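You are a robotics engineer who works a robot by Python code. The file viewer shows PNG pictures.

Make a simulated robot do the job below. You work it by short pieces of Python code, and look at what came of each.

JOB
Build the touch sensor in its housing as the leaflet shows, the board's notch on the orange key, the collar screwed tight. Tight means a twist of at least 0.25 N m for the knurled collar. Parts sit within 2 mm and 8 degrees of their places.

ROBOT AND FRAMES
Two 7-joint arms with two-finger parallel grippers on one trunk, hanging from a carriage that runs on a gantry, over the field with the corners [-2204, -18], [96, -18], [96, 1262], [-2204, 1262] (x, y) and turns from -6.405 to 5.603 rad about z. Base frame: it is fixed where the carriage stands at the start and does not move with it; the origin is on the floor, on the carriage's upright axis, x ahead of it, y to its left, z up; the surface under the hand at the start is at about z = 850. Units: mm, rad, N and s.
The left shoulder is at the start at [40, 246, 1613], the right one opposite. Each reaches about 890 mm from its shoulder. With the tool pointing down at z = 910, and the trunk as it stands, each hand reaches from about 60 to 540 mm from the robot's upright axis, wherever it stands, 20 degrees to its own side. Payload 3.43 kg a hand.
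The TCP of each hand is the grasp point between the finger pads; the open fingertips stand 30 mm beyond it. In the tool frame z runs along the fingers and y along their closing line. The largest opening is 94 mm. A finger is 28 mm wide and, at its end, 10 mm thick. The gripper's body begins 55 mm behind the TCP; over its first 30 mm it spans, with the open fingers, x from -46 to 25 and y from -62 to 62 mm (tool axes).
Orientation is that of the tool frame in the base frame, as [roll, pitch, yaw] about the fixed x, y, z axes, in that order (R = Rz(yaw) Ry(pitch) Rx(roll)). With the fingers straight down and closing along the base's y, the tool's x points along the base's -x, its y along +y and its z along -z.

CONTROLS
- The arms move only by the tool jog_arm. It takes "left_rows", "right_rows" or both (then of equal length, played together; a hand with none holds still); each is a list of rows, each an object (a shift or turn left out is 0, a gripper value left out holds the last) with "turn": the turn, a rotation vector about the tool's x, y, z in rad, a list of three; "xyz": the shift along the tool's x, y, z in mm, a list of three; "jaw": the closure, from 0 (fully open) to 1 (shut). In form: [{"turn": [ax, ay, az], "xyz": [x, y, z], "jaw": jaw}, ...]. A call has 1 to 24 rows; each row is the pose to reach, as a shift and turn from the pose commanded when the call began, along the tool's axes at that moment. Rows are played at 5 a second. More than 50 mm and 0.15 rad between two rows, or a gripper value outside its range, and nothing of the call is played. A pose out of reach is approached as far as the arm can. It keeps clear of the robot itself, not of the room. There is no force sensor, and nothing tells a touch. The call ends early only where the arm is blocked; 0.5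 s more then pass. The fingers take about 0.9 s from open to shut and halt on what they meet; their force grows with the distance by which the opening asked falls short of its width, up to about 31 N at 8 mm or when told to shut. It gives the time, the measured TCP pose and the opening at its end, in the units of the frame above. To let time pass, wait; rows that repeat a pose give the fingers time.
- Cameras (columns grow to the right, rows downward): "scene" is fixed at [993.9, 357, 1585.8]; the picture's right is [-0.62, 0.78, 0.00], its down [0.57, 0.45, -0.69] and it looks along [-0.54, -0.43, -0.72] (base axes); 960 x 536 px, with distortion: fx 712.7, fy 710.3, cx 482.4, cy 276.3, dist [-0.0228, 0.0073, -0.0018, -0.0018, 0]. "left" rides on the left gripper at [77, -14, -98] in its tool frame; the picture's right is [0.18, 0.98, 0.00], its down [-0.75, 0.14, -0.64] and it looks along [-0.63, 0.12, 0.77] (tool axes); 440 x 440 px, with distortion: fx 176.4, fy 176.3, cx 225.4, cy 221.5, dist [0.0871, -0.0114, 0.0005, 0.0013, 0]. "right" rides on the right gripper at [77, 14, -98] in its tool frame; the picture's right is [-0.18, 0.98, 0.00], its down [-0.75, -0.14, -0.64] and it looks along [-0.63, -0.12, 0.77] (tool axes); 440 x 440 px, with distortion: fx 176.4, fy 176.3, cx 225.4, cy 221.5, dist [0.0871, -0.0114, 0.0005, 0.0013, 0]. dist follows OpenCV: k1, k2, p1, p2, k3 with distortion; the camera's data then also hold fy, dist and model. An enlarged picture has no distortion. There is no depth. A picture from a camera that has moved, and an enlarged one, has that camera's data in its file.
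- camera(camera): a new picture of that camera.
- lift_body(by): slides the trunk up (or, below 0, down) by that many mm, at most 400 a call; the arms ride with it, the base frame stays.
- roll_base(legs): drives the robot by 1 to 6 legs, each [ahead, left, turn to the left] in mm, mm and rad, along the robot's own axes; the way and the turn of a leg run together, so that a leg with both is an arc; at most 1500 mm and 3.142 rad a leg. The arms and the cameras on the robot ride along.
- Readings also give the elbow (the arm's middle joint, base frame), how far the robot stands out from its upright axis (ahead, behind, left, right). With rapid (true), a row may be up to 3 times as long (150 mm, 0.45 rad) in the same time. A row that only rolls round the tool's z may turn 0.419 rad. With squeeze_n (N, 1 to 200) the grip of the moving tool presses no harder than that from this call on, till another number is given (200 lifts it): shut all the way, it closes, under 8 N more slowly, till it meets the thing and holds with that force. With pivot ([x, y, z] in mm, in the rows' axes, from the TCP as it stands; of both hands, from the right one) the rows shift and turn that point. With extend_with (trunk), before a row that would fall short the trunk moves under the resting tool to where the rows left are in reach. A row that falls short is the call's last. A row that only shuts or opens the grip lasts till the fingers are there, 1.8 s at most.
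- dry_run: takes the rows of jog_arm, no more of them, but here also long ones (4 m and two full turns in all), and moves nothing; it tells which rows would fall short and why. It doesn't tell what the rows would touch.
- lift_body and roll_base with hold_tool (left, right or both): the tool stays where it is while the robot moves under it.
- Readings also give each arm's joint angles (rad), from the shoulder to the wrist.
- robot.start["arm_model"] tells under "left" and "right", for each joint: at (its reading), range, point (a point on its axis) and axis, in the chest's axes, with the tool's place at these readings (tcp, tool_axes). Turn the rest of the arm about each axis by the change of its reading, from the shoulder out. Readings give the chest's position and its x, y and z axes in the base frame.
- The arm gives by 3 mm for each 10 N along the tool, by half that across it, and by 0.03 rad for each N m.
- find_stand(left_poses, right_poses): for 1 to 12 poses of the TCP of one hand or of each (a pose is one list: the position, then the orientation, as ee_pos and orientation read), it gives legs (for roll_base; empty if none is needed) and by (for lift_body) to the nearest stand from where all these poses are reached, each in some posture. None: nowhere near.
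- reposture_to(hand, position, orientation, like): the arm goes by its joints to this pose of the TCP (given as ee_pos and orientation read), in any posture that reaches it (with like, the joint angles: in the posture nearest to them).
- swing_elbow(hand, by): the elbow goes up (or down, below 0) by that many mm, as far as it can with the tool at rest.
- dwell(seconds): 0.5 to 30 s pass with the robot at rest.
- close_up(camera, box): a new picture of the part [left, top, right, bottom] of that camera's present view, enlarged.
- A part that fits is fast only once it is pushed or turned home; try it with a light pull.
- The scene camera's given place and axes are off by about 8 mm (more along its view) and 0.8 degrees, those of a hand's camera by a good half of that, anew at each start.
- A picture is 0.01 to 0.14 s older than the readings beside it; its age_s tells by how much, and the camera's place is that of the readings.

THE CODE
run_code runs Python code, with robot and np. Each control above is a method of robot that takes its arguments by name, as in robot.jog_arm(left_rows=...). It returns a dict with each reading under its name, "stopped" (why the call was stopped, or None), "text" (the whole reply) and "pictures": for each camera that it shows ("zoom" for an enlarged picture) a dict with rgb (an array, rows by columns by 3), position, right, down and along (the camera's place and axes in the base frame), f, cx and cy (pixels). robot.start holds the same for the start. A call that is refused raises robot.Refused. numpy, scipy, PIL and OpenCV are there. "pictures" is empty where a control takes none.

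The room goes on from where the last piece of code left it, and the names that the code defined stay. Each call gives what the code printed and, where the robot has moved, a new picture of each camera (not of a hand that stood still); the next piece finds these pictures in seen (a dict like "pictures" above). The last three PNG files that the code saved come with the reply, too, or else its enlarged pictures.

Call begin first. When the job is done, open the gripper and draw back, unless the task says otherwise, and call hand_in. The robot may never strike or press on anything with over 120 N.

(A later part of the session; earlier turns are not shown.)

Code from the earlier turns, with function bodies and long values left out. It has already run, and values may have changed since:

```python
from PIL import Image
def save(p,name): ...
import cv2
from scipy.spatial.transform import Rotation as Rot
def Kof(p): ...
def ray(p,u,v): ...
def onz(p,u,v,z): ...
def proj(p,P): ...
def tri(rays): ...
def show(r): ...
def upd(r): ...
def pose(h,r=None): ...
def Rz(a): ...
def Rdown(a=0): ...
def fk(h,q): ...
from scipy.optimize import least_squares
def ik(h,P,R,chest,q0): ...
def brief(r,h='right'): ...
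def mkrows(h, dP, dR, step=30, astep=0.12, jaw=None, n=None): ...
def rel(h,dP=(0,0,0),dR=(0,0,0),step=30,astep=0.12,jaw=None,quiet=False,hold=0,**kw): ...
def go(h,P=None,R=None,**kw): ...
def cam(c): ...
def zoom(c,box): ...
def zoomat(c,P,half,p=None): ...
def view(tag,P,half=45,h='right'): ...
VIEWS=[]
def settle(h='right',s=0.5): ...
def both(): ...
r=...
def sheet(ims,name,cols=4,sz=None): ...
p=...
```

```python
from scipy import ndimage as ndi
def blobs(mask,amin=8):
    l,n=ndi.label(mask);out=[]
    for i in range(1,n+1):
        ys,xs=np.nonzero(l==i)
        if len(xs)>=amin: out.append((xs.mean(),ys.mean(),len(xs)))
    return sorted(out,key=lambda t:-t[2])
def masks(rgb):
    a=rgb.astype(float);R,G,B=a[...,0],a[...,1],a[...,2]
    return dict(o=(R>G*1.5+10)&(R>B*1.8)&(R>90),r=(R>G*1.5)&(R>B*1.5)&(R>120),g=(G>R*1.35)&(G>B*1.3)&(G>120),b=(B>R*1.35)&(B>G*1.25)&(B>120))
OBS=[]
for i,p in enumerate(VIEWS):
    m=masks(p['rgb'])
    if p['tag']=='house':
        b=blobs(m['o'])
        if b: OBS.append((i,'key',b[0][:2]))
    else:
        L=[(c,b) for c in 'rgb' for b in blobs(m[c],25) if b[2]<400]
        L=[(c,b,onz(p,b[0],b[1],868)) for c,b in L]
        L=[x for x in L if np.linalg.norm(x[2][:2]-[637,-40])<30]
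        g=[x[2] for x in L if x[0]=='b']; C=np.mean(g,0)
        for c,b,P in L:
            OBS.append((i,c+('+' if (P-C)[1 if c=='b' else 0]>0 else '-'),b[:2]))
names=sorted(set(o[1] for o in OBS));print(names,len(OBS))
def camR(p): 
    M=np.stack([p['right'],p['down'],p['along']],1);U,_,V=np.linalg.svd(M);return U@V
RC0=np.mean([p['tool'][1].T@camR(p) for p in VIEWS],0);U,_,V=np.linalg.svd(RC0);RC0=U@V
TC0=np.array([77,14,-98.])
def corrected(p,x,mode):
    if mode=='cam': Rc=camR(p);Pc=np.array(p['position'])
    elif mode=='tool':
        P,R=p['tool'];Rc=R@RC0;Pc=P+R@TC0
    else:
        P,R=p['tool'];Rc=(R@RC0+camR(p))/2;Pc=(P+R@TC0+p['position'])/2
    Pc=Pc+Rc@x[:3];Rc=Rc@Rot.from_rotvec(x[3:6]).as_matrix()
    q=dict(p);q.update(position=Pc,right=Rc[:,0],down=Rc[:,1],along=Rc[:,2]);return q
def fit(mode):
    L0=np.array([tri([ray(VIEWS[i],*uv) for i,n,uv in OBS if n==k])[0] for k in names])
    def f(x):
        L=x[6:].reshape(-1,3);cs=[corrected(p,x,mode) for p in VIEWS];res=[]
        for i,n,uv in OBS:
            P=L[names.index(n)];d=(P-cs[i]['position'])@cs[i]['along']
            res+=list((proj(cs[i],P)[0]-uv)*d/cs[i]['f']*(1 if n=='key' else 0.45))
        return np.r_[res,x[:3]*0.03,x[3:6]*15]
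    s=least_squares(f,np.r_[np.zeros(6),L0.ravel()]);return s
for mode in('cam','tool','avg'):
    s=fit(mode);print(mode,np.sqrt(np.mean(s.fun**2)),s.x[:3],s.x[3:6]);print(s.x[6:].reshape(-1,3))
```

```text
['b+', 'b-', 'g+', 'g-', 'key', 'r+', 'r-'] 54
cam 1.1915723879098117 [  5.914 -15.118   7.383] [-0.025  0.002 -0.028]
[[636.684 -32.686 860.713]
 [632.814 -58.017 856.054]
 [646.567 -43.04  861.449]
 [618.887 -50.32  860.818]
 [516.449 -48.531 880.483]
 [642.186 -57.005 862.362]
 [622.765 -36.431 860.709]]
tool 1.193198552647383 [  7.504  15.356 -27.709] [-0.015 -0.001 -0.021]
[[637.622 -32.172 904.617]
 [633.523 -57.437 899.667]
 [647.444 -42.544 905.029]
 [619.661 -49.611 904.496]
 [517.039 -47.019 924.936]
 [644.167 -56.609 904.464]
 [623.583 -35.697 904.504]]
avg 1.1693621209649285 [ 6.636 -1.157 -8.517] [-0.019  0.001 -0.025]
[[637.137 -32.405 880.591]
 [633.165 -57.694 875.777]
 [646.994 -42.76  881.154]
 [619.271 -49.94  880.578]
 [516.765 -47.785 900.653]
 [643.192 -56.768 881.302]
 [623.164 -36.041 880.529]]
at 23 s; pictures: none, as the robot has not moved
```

```python
s=fit('cam')
for (i,n,uv),e in zip(OBS,s.fun[:2*len(OBS)].reshape(-1,2)): print(i,n,np.round(uv,1),e)
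```

```text
0 key [120.5 229.7] [0.624 0.878]
1 r- [201.  195.6] [ 0.314 -0.002]
1 r+ [145.8 252.8] [0.333 0.003]
1 g- [152.7 191.3] [0.377 0.016]
1 g+ [191.7 256.6] [ 0.363 -0.093]
1 b- [126.  220.9] [ 2.016 -0.428]
1 b+ [219.2 228.5] [ 0.422 -0.074]
2 key [109.5 238.9] [-1.543  1.156]
3 r- [201.2 197.4] [-0.593  0.246]
3 r+ [140.3 256.2] [-0.621  0.27 ]
3 g- [147.3 193.1] [-0.572  0.229]
3 g+ [191.3 260. ] [-0.559  0.143]
3 b+ [221.9 231.4] [-0.509  0.145]
3 b- [117.5 223.5] [ 1.134 -0.479]
4 key [ 65.2 235.7] [0.559 0.654]
5 r- [192.7 190.6] [ 0.278 -0.039]
5 r+ [123.  269.2] [ 0.19  -0.071]
5 g- [128.8 185.1] [ 0.287 -0.058]
5 g+ [182.8 273.9] [ 0.288 -0.123]
5 b+ [218.2 236.2] [ 0.333 -0.137]
5 b- [ 94.6 226. ] [ 2.087 -0.379]
6 key [ 54.2 226.2] [-1.028 -0.248]
7 r- [193.  173.8] [-0.131  0.079]
7 r+ [126.  265.5] [-0.326  0.08 ]
7 g- [124.7 166.6] [-0.193  0.056]
7 g+ [189.5 271.8] [-0.107  0.078]
7 b- [ 92.1 214.5] [1.914 0.179]
7 b+ [224.  227.9] [-0.035  0.037]
8 key [131.5 154.2] [ 1.31  -0.415]
9 r- [231.5 199.7] [ 0.674 -0.168]
9 r+ [114.6 214.8] [ 0.645 -0.111]
9 g- [187.7 156.2] [ 0.62  -0.142]
9 g+ [158.8 254.9] [ 0.72  -0.166]
9 b- [127.4 164.2] [1.363 0.63 ]
9 b+ [215.6 247.7] [ 0.75  -0.204]
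10 key [225.4 156.1] [-0.296 -1.13 ]
11 r+ [132.5 154.2] [-0.576 -0.068]
11 r- [265.9 239. ] [-0.5   -0.224]
11 g- [261.6 168.7] [-0.559 -0.219]
11 g+ [142.8 225.8] [-0.57  -0.119]
11 b- [193.5 123.5] [-1.239  0.491]
11 b+ [208.  265.6] [-0.479 -0.197]
12 key [146.  300.2] [ 0.245 -1.435]
13 r- [168.6 200.4] [ 0.135 -0.501]
13 r+ [177.1 297.9] [-0.076 -0.389]
13 g- [121.9 233.1] [ 0.111 -0.542]
13 g+ [222.7 268.2] [ 0.13  -0.457]
13 b- [220.2 219.1] [-9.067  5.78 ]
14 key [208.9 314.4] [-0.13  -0.894]
15 r- [132.7 236.4] [0.061 0.433]
15 g+ [252.5 248.6] [0.161 0.649]
15 g- [116.3 302.4] [0.018 0.442]
15 b+ [202.9 207.4] [0.143 0.42 ]
15 b- [165.  338.7] [ 1.434 -1.861]
at 23 s; pictures: none, as the robot has not moved
```

```python
go('right',[575,-30,990],Rdown(0))
def Rtilt(rx,ry,a=0): return Rot.from_rotvec([rx,ry,0]).as_matrix()@Rdown(a)
for P,R in (([575,-30,985],Rtilt(0,-0.45)),([575,-25,980],Rtilt(-0.45,0)),([575,-20,985],Rtilt(0.35,0)),([560,-30,970],Rtilt(0,0.3))):
    r=go('right',P,R)
    if r['stopped'] or 'out of reach' in r['text']: print(r['text']);break
    both()
go('right',[575,-30,990],Rdown(0))
sheet(VIEWS[16:],'a.png',4,(300,300))
```

```text
t 25.8 right [576.9, -28.9, 989.6] [3.141, 0.0, -3.137] w 94.1 q [0.206, 0.007, 0.028, 1.248, 0.0, -1.456, -0.033] 
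t 27.0 right [573.5, -30.8, 986.5] [3.141, 0.455, 3.137] w 94.1 q [-0.045, -0.017, 0.059, 1.475, -0.021, -0.976, -0.04] 
t 29.1 right [574.7, -25.1, 979.0] [-2.687, -0.003, -3.137] w 94.1 q [0.349, 0.169, -0.656, 1.063, 0.508, -1.484, 0.047] 
t 31.5 right [575.7, -20.4, 985.0] [2.788, -0.001, 3.136] w 94.1 q [0.311, -0.199, 0.52, 1.166, 0.009, -1.501, -0.436] 
t 33.3 right [560.1, -30.3, 971.4] [-3.14, -0.303, 3.141] w 94.1 q [0.38, 0.003, -0.007, 0.927, 0.18, -1.609, -0.178] 
t 34.9 right [574.4, -30.8, 990.0] [3.139, 0.002, -3.139] w 94.1 q [0.202, -0.017, 0.024, 1.253, 0.182, -1.45, -0.204]
at 35 s; pictures: scene, right, a.png
```

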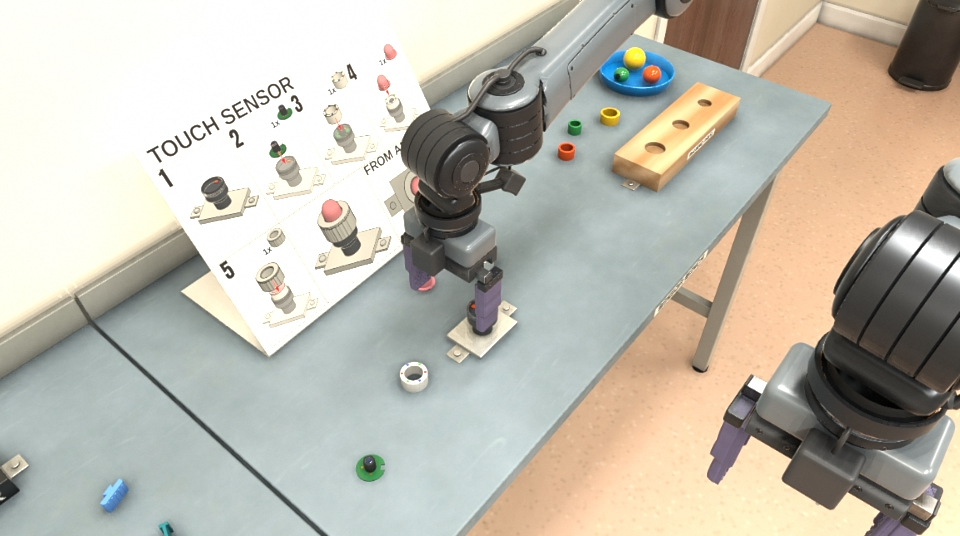

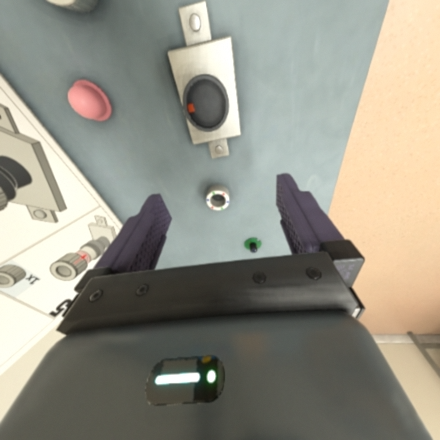

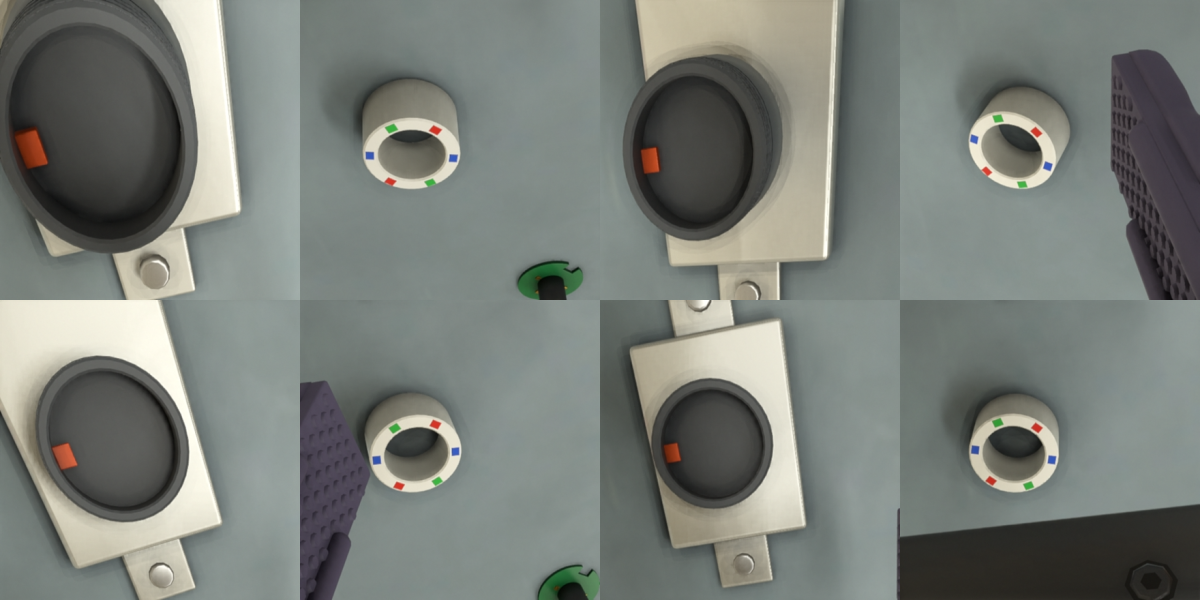

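```python
OBS=[]
for i,p in enumerate(VIEWS):
    m=masks(p['rgb'])
    if p['tag']=='house':
        b=blobs(m['o'])
        if b: OBS.append((i,'key',b[0][:2]))
    else:
        L=[(c,b) for c in 'rgb' for b in blobs(m[c],25) if b[2]<400]
        L=[(c,b,onz(p,b[0],b[1],868)) for c,b in L]
        L=[x for x in L if np.linalg.norm(x[2][:2]-[637,-40])<30]
        g=[x[2] for x in L if x[0]=='g']; C=np.mean(g,0)
        for c,b,P in L:
            OBS.append((i,c+('+' if (P-C)[1 if c=='b' else 0]>0 else '-'),b[:2]))
OBS=[o for o in OBS if not(o[0]==15 and o[1][0]=='r')]
SOL={}
for mode in('cam','tool','avg'):
    s=fit(mode);SOL[mode]=s;print(mode,np.sqrt(np.mean(s.fun**2)),s.x[:3],s.x[3:6]);print(s.x[6:].reshape(-1,3))
s=SOL['cam']
for (i,n,uv),e in zip(OBS,s.fun[:2*len(OBS)].reshape(-1,2)):
    if n in('key','g+'): print(i,n,np.round(uv,1),e)
```

```text
cam 0.36746461003654407 [ 5.483 -3.738 -3.832] [-0.005  0.003 -0.017]
[[638.121 -33.366 869.174]
 [629.91  -61.638 869.241]
 [648.316 -43.948 869.395]
 [619.747 -51.101 869.217]
 [514.904 -48.287 891.518]
 [643.748 -58.088 870.061]
 [623.452 -36.924 869.678]]
tool 0.2576166594505871 [ 6.252 -1.766 -4.471] [ 0.004  0.002 -0.009]
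[[638.968 -32.715 868.47 ]
 [630.647 -61.113 868.781]
 [649.147 -43.404 868.521]
 [620.53  -50.349 868.445]
 [515.706 -46.813 891.505]
 [645.721 -57.699 867.6  ]
 [625.225 -36.177 867.694]]
avg 0.20825312078568964 [ 5.867 -2.732 -4.162] [-0.001  0.003 -0.013]
[[638.556 -33.038 868.793]
 [630.29  -61.377 868.98 ]
 [648.745 -43.675 868.927]
 [620.146 -50.725 868.804]
 [515.298 -47.55  891.501]
 [644.748 -57.893 868.806]
 [624.347 -36.548 868.664]]
0 key [120.5 229.7] [0.549 0.642]
1 g+ [191.7 256.6] [0.299 0.213]
2 key [109.5 238.9] [-1.291 -0.013]
3 g+ [191.3 260. ] [-0.467 -0.034]
4 key [ 65.2 235.7] [ 0.874 -0.093]
5 g+ [182.8 273.9] [ 0.301 -0.341]
6 key [ 54.2 226.2] [-0.158  0.512]
7 g+ [189.5 271.8] [0.075 0.284]
8 key [131.5 154.2] [ 1.308 -0.378]
9 g+ [158.8 254.9] [ 0.583 -0.016]
10 key [225.4 156.1] [-0.386 -1.125]
11 g+ [142.8 225.8] [-0.575 -0.202]
12 key [146.  300.2] [-0.342 -0.691]
13 g+ [222.7 268.2] [-0.094 -0.237]
14 key [208.9 314.4] [-0.731 -0.084]
15 g+ [252.5 248.6] [-0.145  0.371]
16 key [ 46.6 218.2] [0.225 0.837]
17 g+ [190.9 267.7] [0.34  0.182]
18 key [ 73.7 234.9] [ 0.405 -1.024]
19 g+ [178.9 270.4] [ 0.188 -0.097]
20 key [ 94.6 228.8] [-0.415  1.193]
21 g+ [201.  265.5] [-0.297  0.13 ]
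22 key [106.3 223.8] [0.075 0.103]
23 g+ [188.4 272.1] [-0.171 -0.118]
at 35 s; pictures: none, as the robot has not moved
```

```python
XC=SOL['avg'].x[:6].copy()
def cor(p): return corrected(p,XC,'avg')
def circ(C,r,n=90,R=None,a0=0,a1=2*np.pi):
    a=np.linspace(a0,a1,n,endpoint=(a1-a0<6.28));Q=np.stack([np.cos(a),np.sin(a),0*a],1)*r
    if R is not None: Q=Q@R.T
    return np.array(C,float)+Q
def overlay(p,curves,scale=2,pts=None):
    im=cv2.resize(p['rgb'],None,fx=scale,fy=scale,interpolation=cv2.INTER_CUBIC).copy()
    cols=[(255,0,0),(0,255,0),(0,200,255),(255,255,0),(255,0,255),(255,128,0)]
    for k,c in enumerate(curves):
        for u,v in proj(p,c):
            if abs(u)<5000 and abs(v)<5000: cv2.circle(im,(int(round((u+.5)*scale-.5)),int(round((v+.5)*scale-.5))),1,cols[k%6],-1)
    if pts is not None:
        for u,v in pts: cv2.circle(im,(int(round((u+.5)*scale-.5)),int(round((v+.5)*scale-.5))),1,(255,255,255),-1)
    return im
def edges(p,C,r,w=1.5,n=90,R=None,pol=0,chan=None,a0=0,a1=2*np.pi,thr=1.0,sig=1.0):
    # search radially +-w mm; pol=+1: brighter outward
    img=p['rgb'].astype(np.float32); g=img.mean(2) if chan is None else chan(img)
    g=cv2.GaussianBlur(g.astype(np.float32),(0,0),sig)
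    A=proj(p,circ(C,r-w,n,R,a0,a1));B=proj(p,circ(C,r+w,n,R,a0,a1));out=[]
    for a,b in zip(A,B):
        L=np.linalg.norm(b-a);m=max(int(L*3),7);t=np.linspace(0,1,m);uv=a+(b-a)*t[:,None]
        if uv.min()<2 or uv[:,0].max()>g.shape[1]-3 or uv[:,1].max()>g.shape[0]-3: continue
        v=ndi.map_coordinates(g,[uv[:,1],uv[:,0]],order=3,prefilter=False);d=np.gradient(v)/(L/(m-1));d=np.abs(d) if pol==0 else d*pol
        k=np.argmax(d)
        if 0<k<m-1 and d[k]>thr:
            den=d[k-1]-2*d[k]+d[k+1];o=0.5*(d[k-1]-d[k+1])/den if den!=0 else 0
            out.append(a+(b-a)*(k+o)/(m-1))
    return np.array(out)
def backz(p,uv,z):
    uv=np.array(uv,float);d=np.array(p.get('dist',[0,0,0,0,0]),float)
    xy=cv2.undistortPointsIter(uv[:,None],Kof(p),d,None,None,(3,50,1e-9))[:,0]
    w=xy[:,:1]*p['right']+xy[:,1:]*p['down']+p['along'];o=np.array(p['position'])
    return o+w*((z-o[2])/w[:,2:])
def fitc(Q,c0,r0,fixr=False,fs=0.1):
    f=(lambda x:np.linalg.norm(Q[:,:2]-x[:2],axis=1)-(r0 if fixr else x[2]))
    s=least_squares(f,np.r_[c0[:2],r0],loss='cauchy',f_scale=fs);return s.x,np.median(np.abs(f(s.x))),np.mean(np.abs(f(s.x))<0.25)
ims=[]
for i in (0,2,4,8,12,16,20,22):
    p=cor(VIEWS[i]); C=np.array([517.5,-30.5,896.]); ims.append(overlay(p,[circ(C,24),circ(C,20)],1))
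sheet(ims,'a.png',4)
```

```text
at 35 s; pictures: a.png
```

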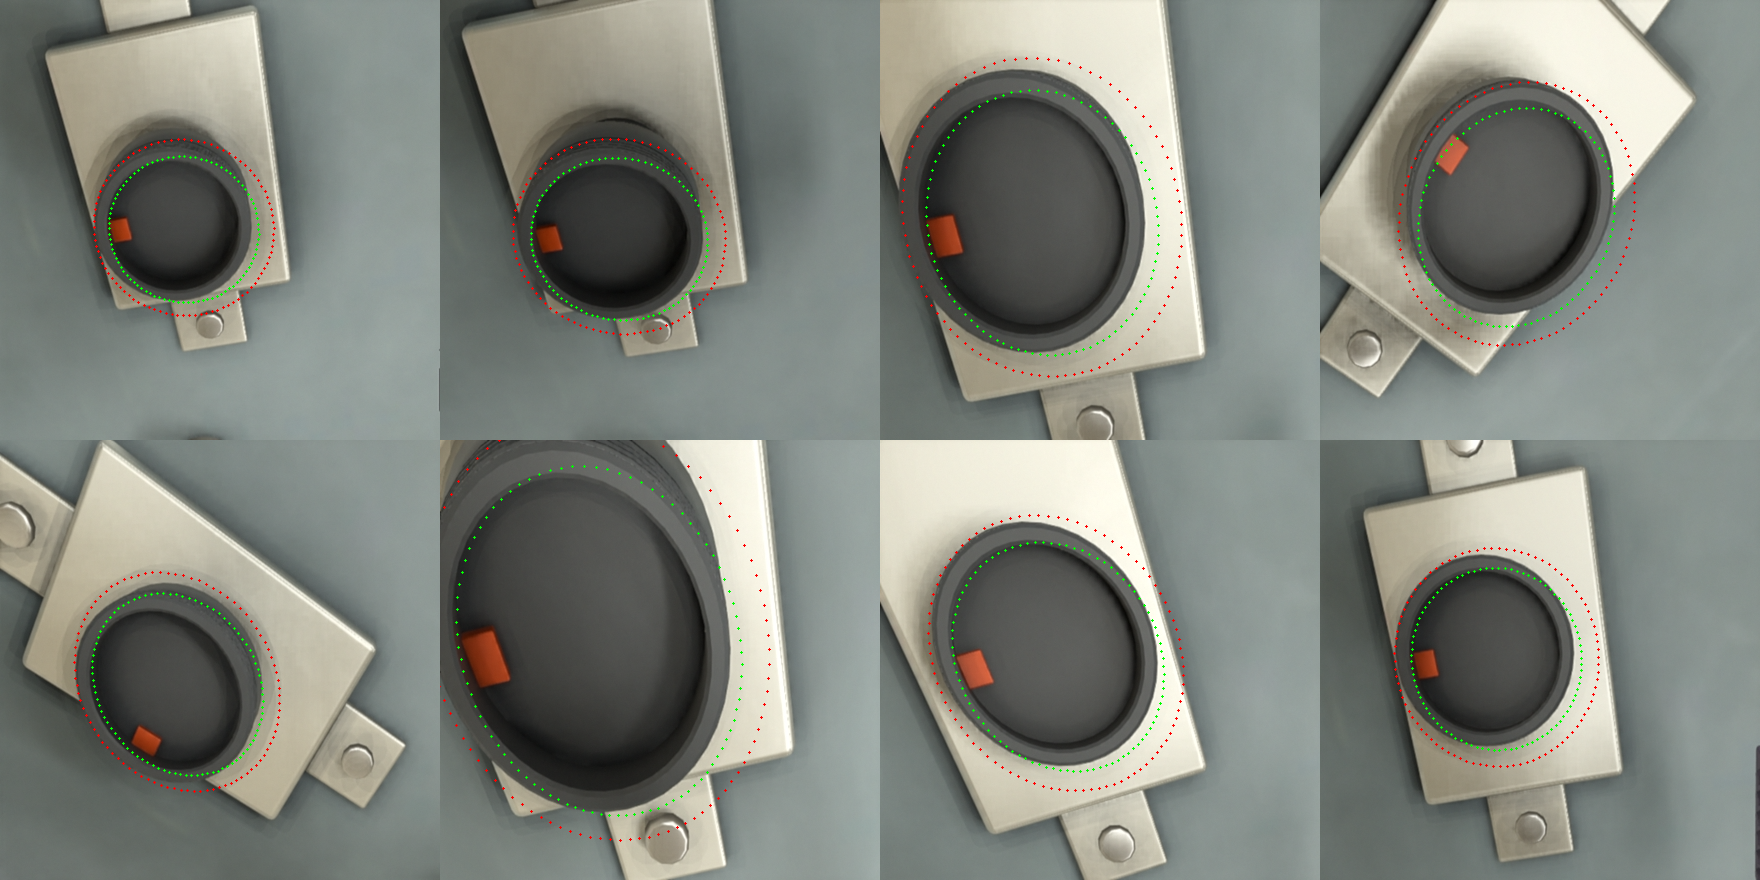

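```python
LM=dict(zip(names,SOL['avg'].x[6:].reshape(-1,3)))
def nudge(p,x):
    Rc=Rot.from_rotvec(x[3:6]).as_matrix()@camR(p);q=dict(p);q.update(position=np.array(p['position'])+x[:3],right=Rc[:,0],down=Rc[:,1],along=Rc[:,2]);return q
CV=[]
for k in range(0,len(VIEWS),2):
    ob=[o for o in OBS if o[0] in(k,k+1)];c={k:cor(VIEWS[k]),k+1:cor(VIEWS[k+1])}
    def f(x):
        res=[]
        for i,n,uv in ob:
            q=nudge(c[i],x);d=(LM[n]-q['position'])@q['along'];res+=list((proj(q,LM[n])[0]-uv)*d/q['f']/0.1)
        return np.r_[res,x[:3]/0.5,x[3:]/0.0015]
    s=least_squares(f,np.zeros(6));CV+=[nudge(c[k],s.x),nudge(c[k+1],s.x)]
    print(k,s.x[:3],s.x[3:]*1000,np.abs(s.fun[:-6]).max()*0.1)
def mvfit(views,C,r,ws=(1.5,0.8,0.6),**kw):
    C=np.array(C,float)
    for w in ws:
        E=[edges(p,C,r,w,**kw) for p in views]
        def f(x):
            return np.concatenate([np.linalg.norm(backz(p,e,x[2])[:,:2]-x[:2],axis=1)-x[3] for p,e in zip(views,E) if len(e)])
        s=least_squares(f,np.r_[C,r],loss='cauchy',f_scale=0.1);C,r=s.x[:3],s.x[3]
    print('C',C,'r',round(r,2),'med',np.median(np.abs(s.fun)).round(3),len(s.fun));return C,r
HV=CV[0::2]
Ci,ri=mvfit(HV,[516.3,-33.2,896],17.7,pol=1)
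Co,ro=mvfit(HV,[516.3,-33.2,896],21,pol=1)
sheet([overlay(p,[circ(Ci,ri),circ(Co,ro)],1) for p in HV],'a.png',4)
RC=np.mean([LM[n] for n in names if n!='key'],0)
mvfit(CV[1::2],RC,17,pol=-1);mvfit(CV[1::2],RC,11.5,pol=1)
```

```text
0 [0.047 0.133 0.03 ] [0.276 0.054 0.699] 0.07872773616187957
2 [-0.212 -0.556  0.121] [-0.466  0.607  0.852] 0.07179301307679437
4 [ 0.135  0.479 -0.573] [ 0.721  0.523 -0.332] 0.044294934896436225
6 [-0.049 -0.237  0.049] [-0.416  0.032 -0.282] 0.03256871071424502
8 [-0.301  0.591  0.344] [1.068 0.015 0.959] 0.04797752316414681
10 [ 0.149 -0.457  0.047] [-0.231 -1.22   2.48 ] 0.11970511048976007
12 [-0.088  0.058  0.161] [-0.242 -0.378 -0.705] 0.05175436550838476
14 [0.047 0.357 0.41 ] [-0.317 -1.216 -1.986] 0.08476685275831745
16 [ 0.312 -0.173 -0.067] [-0.042  0.535  1.701] 0.05266467159044047
18 [-0.309  0.173  0.485] [-0.077 -0.659 -0.483] 0.05566555118797439
20 [ 0.496 -0.36  -0.482] [-0.834  0.093 -0.835] 0.045139796234042275
22 [ 0.137  0.    -0.434] [-0.075  0.153 -1.662] 0.057568828459205704
C [515.317 -32.747 897.131] r 17.52 med 0.069 958
C [515.313 -32.811 896.717] r 20.83 med 0.072 761
C [634.47  -47.208 868.145] r 17.16 med 0.034 1041
C [634.472 -47.205 868.162] r 11.96 med 0.025 1069
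at 35 s; pictures: a.png
```

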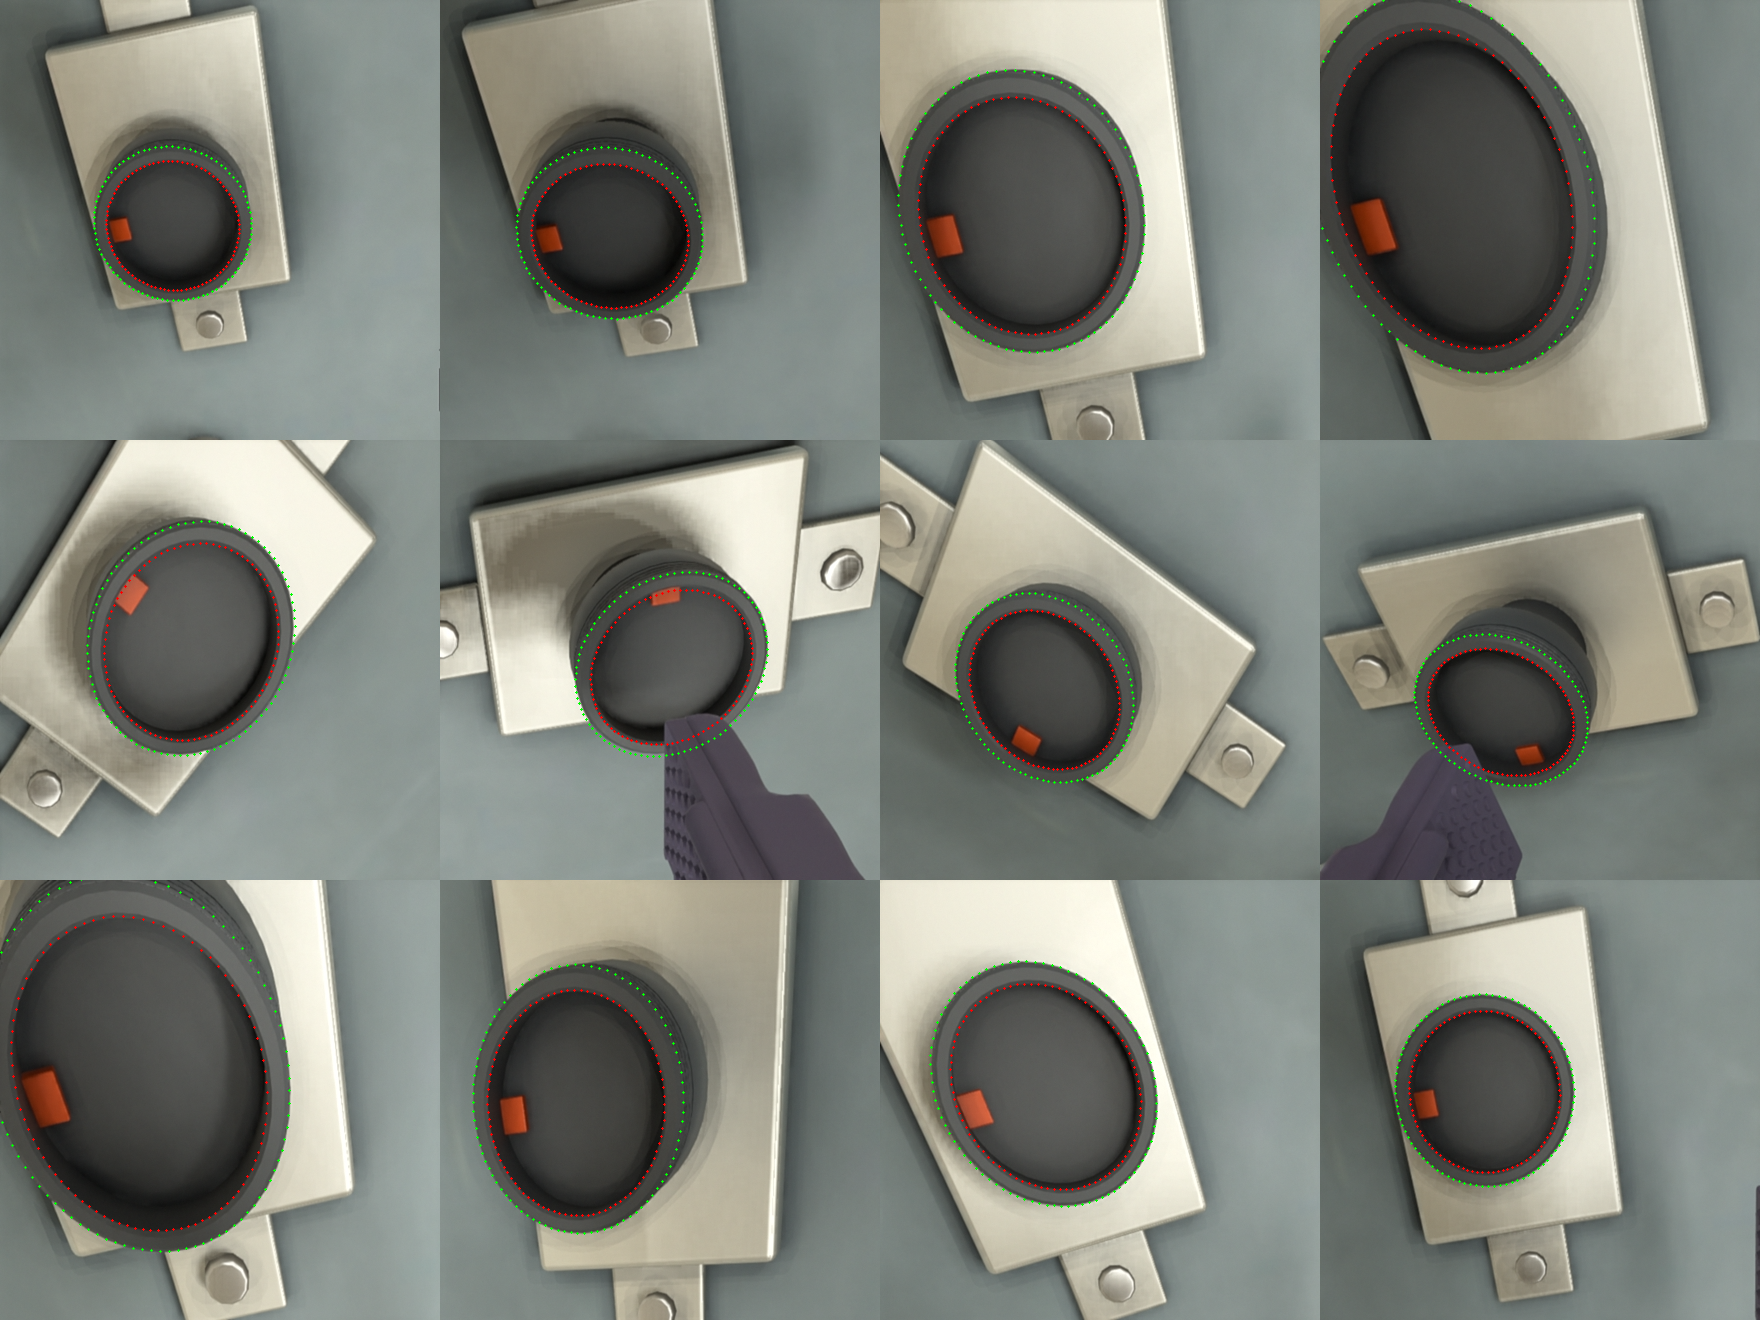

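```python
HC=np.array([515.3,-32.8,897.1]);RINGC=np.array([634.47,-47.2,868.15])
r=go('right',[660,-15,985],Rdown(0));print(r['text'])
r=upd(robot.lift_body(by=-110,hold_tool='right'));print(r['text'])
r=go('right',[735,-5,965],Rdown(0))
r=upd(robot.lift_body(by=-110,hold_tool='right'));print(r['text'])
```

```text
t 35.9 right [658.7, -14.1, 983.0] [-3.141, -0.001, -3.137] w 94.1 q [0.541, -0.033, 0.028, 0.747, 0.152, -1.285, -0.157] 
time_s: 35.9
left_ee_pos: [683.1, 383.8, 1154.6]
left_orientation: [-3.14, 0.001, 3.141]
left_width: 93.6
left_joint angles: [0.555, -0.086, -0.154, 1.196, 0.047, -1.758, 0.127]
left_elbow: [326.8, 441.2, 1310.5]
right_ee_pos: [658.7, -14.1, 983.0]
right_orientation: [-3.141, -0.001, -3.137]
right_width: 94.1
right_joint angles: [0.541, -0.033, 0.028, 0.747, 0.152, -1.285, -0.157]
right_elbow: [324.2, -4.5, 1307.1]
right joints allow a turn about the tool's z of: [4.189, -4.189]
trunk travel left (down, up): [-731.0, 50.0]
robot x, y, heading: [81.6, 235.6, 0.001]
stands out: [645.0, 94.0, 308.0, 306.0]
chest position: [82.2, 229.9, 1578.3]
chest axes: [[1.0, -0.0007, -0.0003], [0.0007, 1.0, 0.0], [0.0003, 0.0, 1.0]]
time_s: 38.2
left_ee_pos: [681.0, 382.9, 1045.8]
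left_orientation: [-3.14, 0.001, 3.141]
left_width: 93.6
left_joint angles: [0.555, -0.087, -0.141, 1.197, 0.009, -1.759, 0.157]
left_elbow: [327.2, 440.7, 1200.3]
right_ee_pos: [660.3, -13.2, 985.0]
right_orientation: [-3.136, -0.004, -3.137]
right_width: 94.1
right_joint angles: [0.457, -0.002, -0.054, 1.187, 0.222, -1.649, -0.175]
right_elbow: [303.5, -12.8, 1180.5]
trunk travel left (down, up): [-621.0, 160.0]
robot x, y, heading: [81.6, 235.6, 0.001]
stands out: [646.0, 94.0, 308.0, 306.0]
chest position: [82.1, 229.9, 1468.3]
chest axes: [[1.0, -0.0006, 0.0001], [0.0006, 1.0, 0.0], [-0.0001, 0.0, 1.0]]
t 39.3 right [733.9, -6.2, 964.4] [-3.141, -0.002, 3.135] w 94.1 q [0.799, -0.037, 0.009, 0.576, 0.161, -1.374, -0.133] 
time_s: 41.5
left_ee_pos: [682.0, 382.9, 935.5]
left_orientation: [-3.14, 0.001, 3.141]
left_width: 93.6
left_joint angles: [0.557, -0.082, -0.171, 1.199, 0.112, -1.763, 0.079]
left_elbow: [325.9, 444.5, 1088.0]
right_ee_pos: [734.1, -6.0, 965.0]
right_orientation: [-3.142, 0.002, 3.135]
right_width: 94.1
right_joint angles: [0.74, -0.012, -0.061, 0.99, 0.209, -1.731, -0.148]
right_elbow: [371.7, -7.8, 1126.3]
trunk travel left (down, up): [-511.0, 270.0]
robot x, y, heading: [81.6, 235.6, 0.001]
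stands out: [698.0, 94.0, 308.0, 304.0]
chest position: [81.6, 230.7, 1358.4]
chest axes: [[1.0, -0.0006, -0.0001], [0.0006, 1.0, 0.0], [0.0001, 0.0, 1.0]]
at 42 s; pictures: scene, right, left
```

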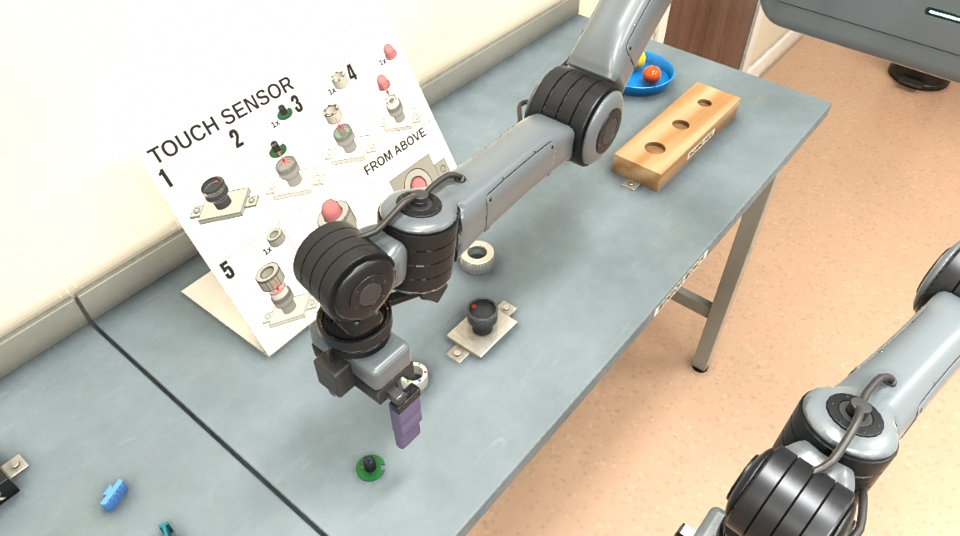

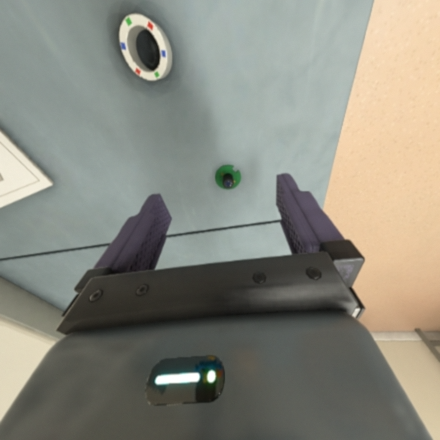

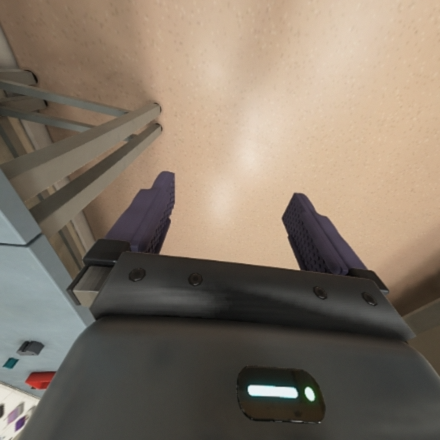

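```python
BV=[]
def snap(P,half=37,h='right'):
    settle(); p=zoomat(h,P,half); p['tool']=pose(h); return cor(p) if h=='right' else p
B0=[757,-3,858]
BV.append(snap(B0))
for P,a in (([755,-3,930],0),([755,-3,930],0.9),([755,-3,930],-0.87),([755,-3,930],-1.6),([785,-40,930],-0.87)):
    r=go('right',P,Rdown(a))
    if r['stopped'] or 'out of reach' in r['text']: print(r['text']);break
    BV.append(snap(B0))
sheet(BV,'a.png',3)
```

```text
t 42.9 right [753.0, -4.8, 929.0] [3.141, -0.001, -3.137] w 94.1 q [0.834, -0.03, -0.024, 0.728, 0.178, -1.562, -0.143] 
t 45.4 right [755.9, -1.3, 931.7] [3.14, -0.002, -2.24] w 94.1 q [0.859, 0.009, 0.002, 0.688, -0.265, -1.55, -0.644] 
t 49.3 right [755.1, -3.5, 928.2] [3.14, -0.002, 2.275] w 94.1 q [0.906, -0.082, -0.009, 0.599, 0.56, -1.494, 0.377] 
t 51.7 right [755.6, -2.1, 930.2] [-3.14, 0.003, 1.539] w 94.1 q [1.005, -0.122, 0.077, 0.433, 0.796, -1.382, 0.876] 
t 54.2 right [785.3, -40.9, 933.1] [3.14, 0.007, 2.27] w 94.1 q [1.136, 0.031, 0.016, 0.182, 0.017, -1.312, 0.819]
at 55 s; pictures: scene, right, a.png
```

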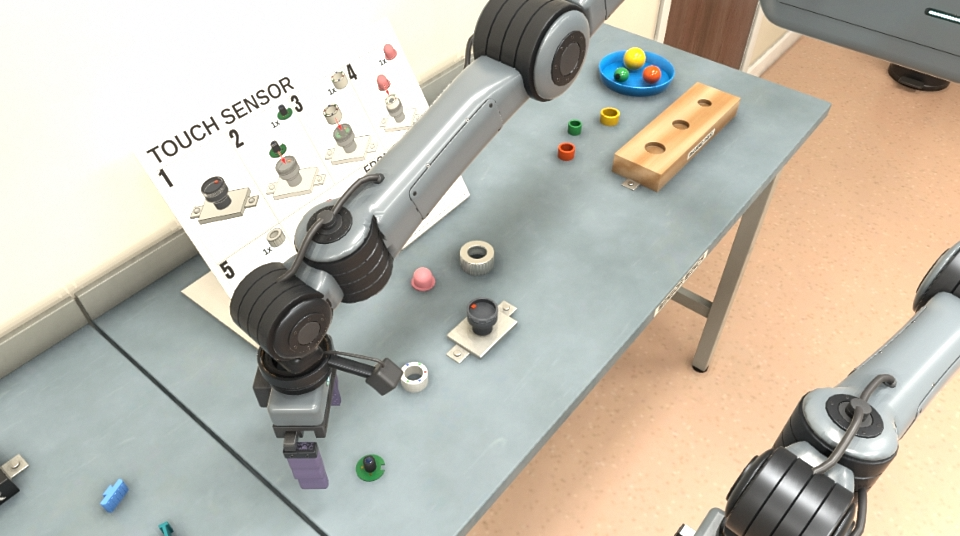

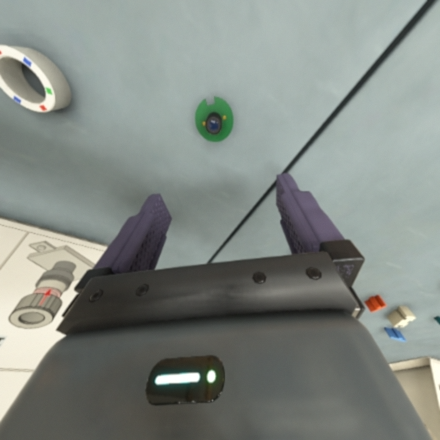

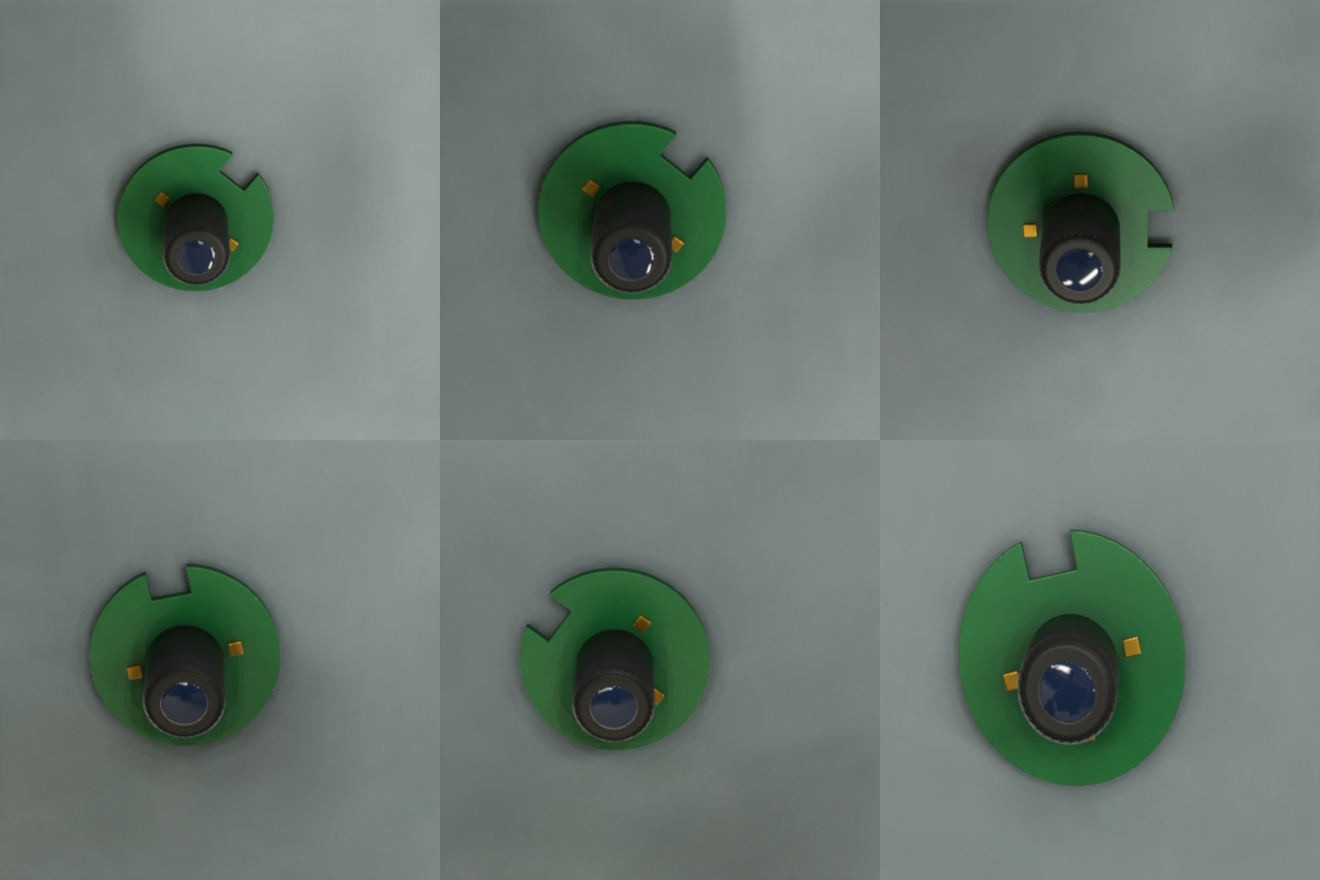

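```python
green=lambda a:(a[...,1]-(a[...,0]+a[...,2])/2)/(a.mean(2)+15)*100
lens=[(197,258),(632-440,259),(1079-880,270),(184,703-440),(614-440,706-440),(1068-880,692-440)]
print(tri([ray(p,*uv) for p,uv in zip(BV,lens)]))
cen=[(195,218),(632-440,210),(1080-880,222),(185,655-440),(615-440,660-440),(1072-880,656-440)]
c0=tri([ray(p,*uv) for p,uv in zip(BV,cen)]);print(c0)
BC,br=mvfit(BV,c0[0],17,pol=-1,chan=green)
for p in BV:
    e=edges(p,BC,br,1.5,pol=-1,chan=green);print(fitc(backz(p,e,BC[2]),BC,br))
# notch corners
nc={0:[(232,153),(220,171),(245,190),(258,175)],3:[(146,574-440),(152,600-440),(190,593-440),(187,566-440)],5:[(1022-880,543-440),(1029-880,582-440),(1078-880,570-440),(1071-880,531-440)]}
for k,v in nc.items():
    p=BV[k];e=edges(p,BC,br,1.5,pol=-1,chan=green);c=fitc(backz(p,e,BC[2]),BC,br)[0]
    Q=backz(p,v,BC[2])[:,:2]-c[:2];m=Q.mean(0);print(Q,np.degrees(np.arctan2(m[1],m[0])),np.linalg.norm(Q[1]-Q[2]))
LT=tri([ray(p,*uv) for p,uv in zip(BV,lens)])[0]
sheet([overlay(p,[circ(BC,br),circ(LT,7,40),circ([BC[0],BC[1],BC[2]],7,40)],1) for p in BV],'a.png',3)
# key corners
for k in (4,16,20):
    p=CV[k];m=masks(p['rgb'])['o'];ys,xs=np.nonzero(m);Q=backz(p,np.c_[xs,ys],891.5)-HC;print(Q.min(0),Q.max(0))
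```

```text
(array([756.704,  -1.586, 868.341]), [np.float64(0.3248932787457357), np.float64(0.5059830185930908), np.float64(0.6076655783064103), np.float64(0.36944583068348025), np.float64(0.08009472622360206), np.float64(0.6982188345942466)])
(array([756.472,  -1.681, 849.967]), [np.float64(0.614506068670744), np.float64(0.5328359586175891), np.float64(0.17318554347073048), np.float64(0.3018438429734986), np.float64(0.02224458358288674), np.float64(0.9334434728073125)])
C [756.487  -1.961 851.635] r 17.08 med 0.181 432
(array([756.795,  -2.074,  17.174]), np.float64(0.0727977650681062), np.float64(1.0))
(array([756.251,  -2.065,  17.132]), np.float64(0.055514336236704764), np.float64(1.0))
(array([756.381,  -1.135,  17.306]), np.float64(0.05982789416111345), np.float64(0.9883720930232558))
(array([756.514,  -2.189,  17.133]), np.float64(0.06793600842473069), np.float64(0.9058823529411765))
(array([756.38 ,  -1.665,  17.137]), np.float64(0.06586357916390995), np.float64(0.9411764705882353))
(array([757.152,  -1.612,  17.068]), np.float64(0.029342056595954347), np.float64(1.0))
[[-13.771  10.223]
 [-10.311   7.132]
 [ -5.142  11.75 ]
 [ -8.003  14.945]] 130.20101437311183 6.931191772110618
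[[-13.382  10.236]
 [-10.338   6.763]
 [ -5.292  11.157]
 [ -8.049  14.949]] 130.68865166082225 6.690786622352977
[[-13.346  10.174]
 [-10.398   6.449]
 [ -4.972  11.297]
 [ -8.008  14.904]] 130.61484074118937 7.2768922895273125
[ -2.973 -17.281  -5.6  ] [  3.035 -12.398  -5.6  ]
[ -2.964 -17.157  -5.6  ] [  3.082 -12.325  -5.6  ]
[ -3.117 -17.321  -5.6  ] [  3.087 -12.237  -5.6  ]
at 55 s; pictures: a.png
```

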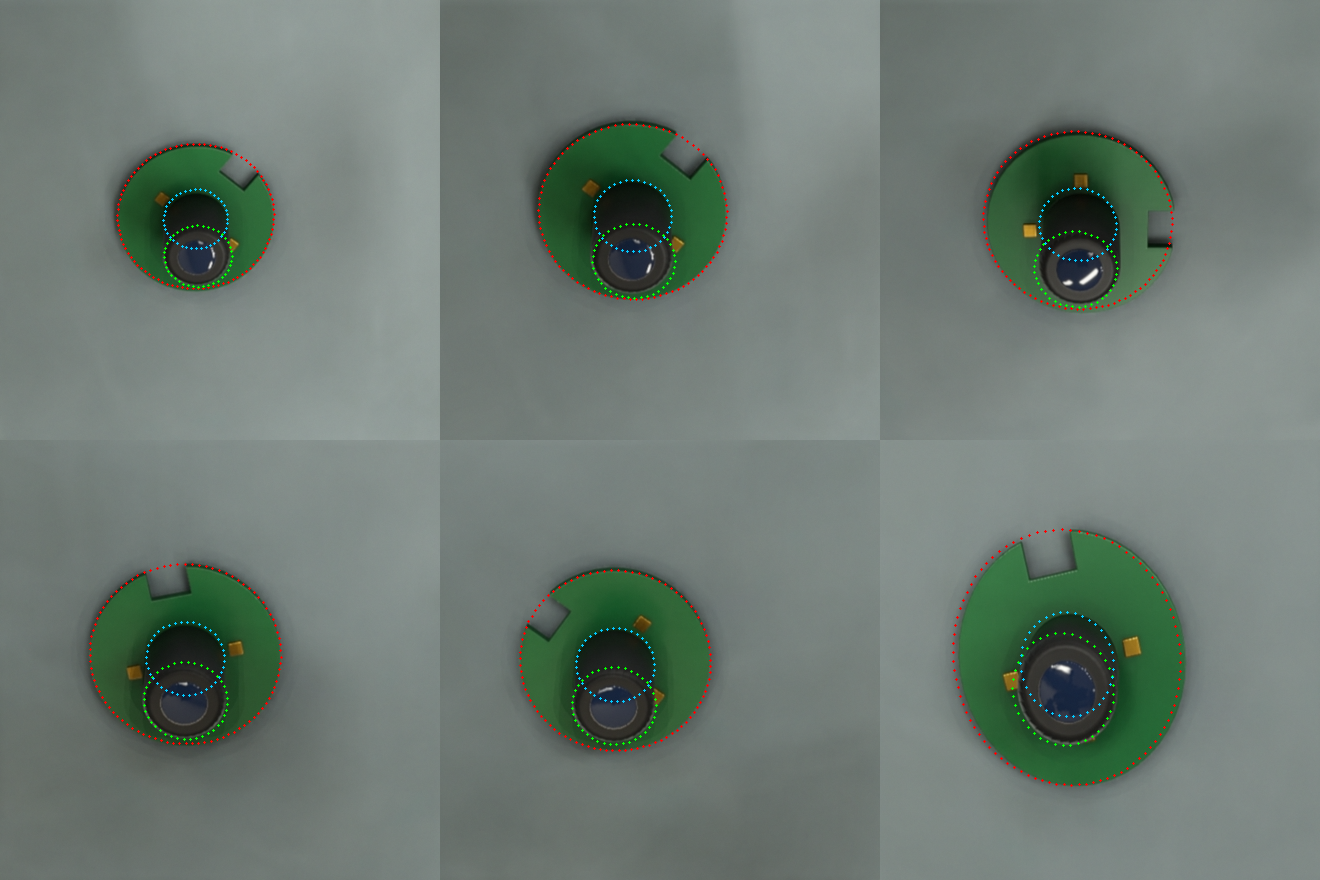

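```python
BC=np.array([756.5,-1.8,851.6]);NA=np.radians(130.5)
yawB=NA-np.pi
def jawof(w): return float(np.clip(1-w/94.,0,1))
r=go('right',[756.5,-1.8,925],Rdown(yawB),jaw=jawof(30),hold=3)
settle()
sf=cam('scene')
SH=zoomat('scene',HC,80,sf);SR=zoomat('scene',RINGC,80,sf);SB=zoomat('scene',[756,-2,875],80,sf)
save(SH,'a.png');save(SR,'b.png');save(SB,'c.png')
```

```text
t 55.9 right [756.6, -2.5, 926.1] [3.139, -0.002, 2.278] w 29.9 q [0.845, -0.014, -0.009, 0.693, -0.035, -1.536, 0.913]
at 56 s; pictures: scene, right, a.png, b.png, c.png
```

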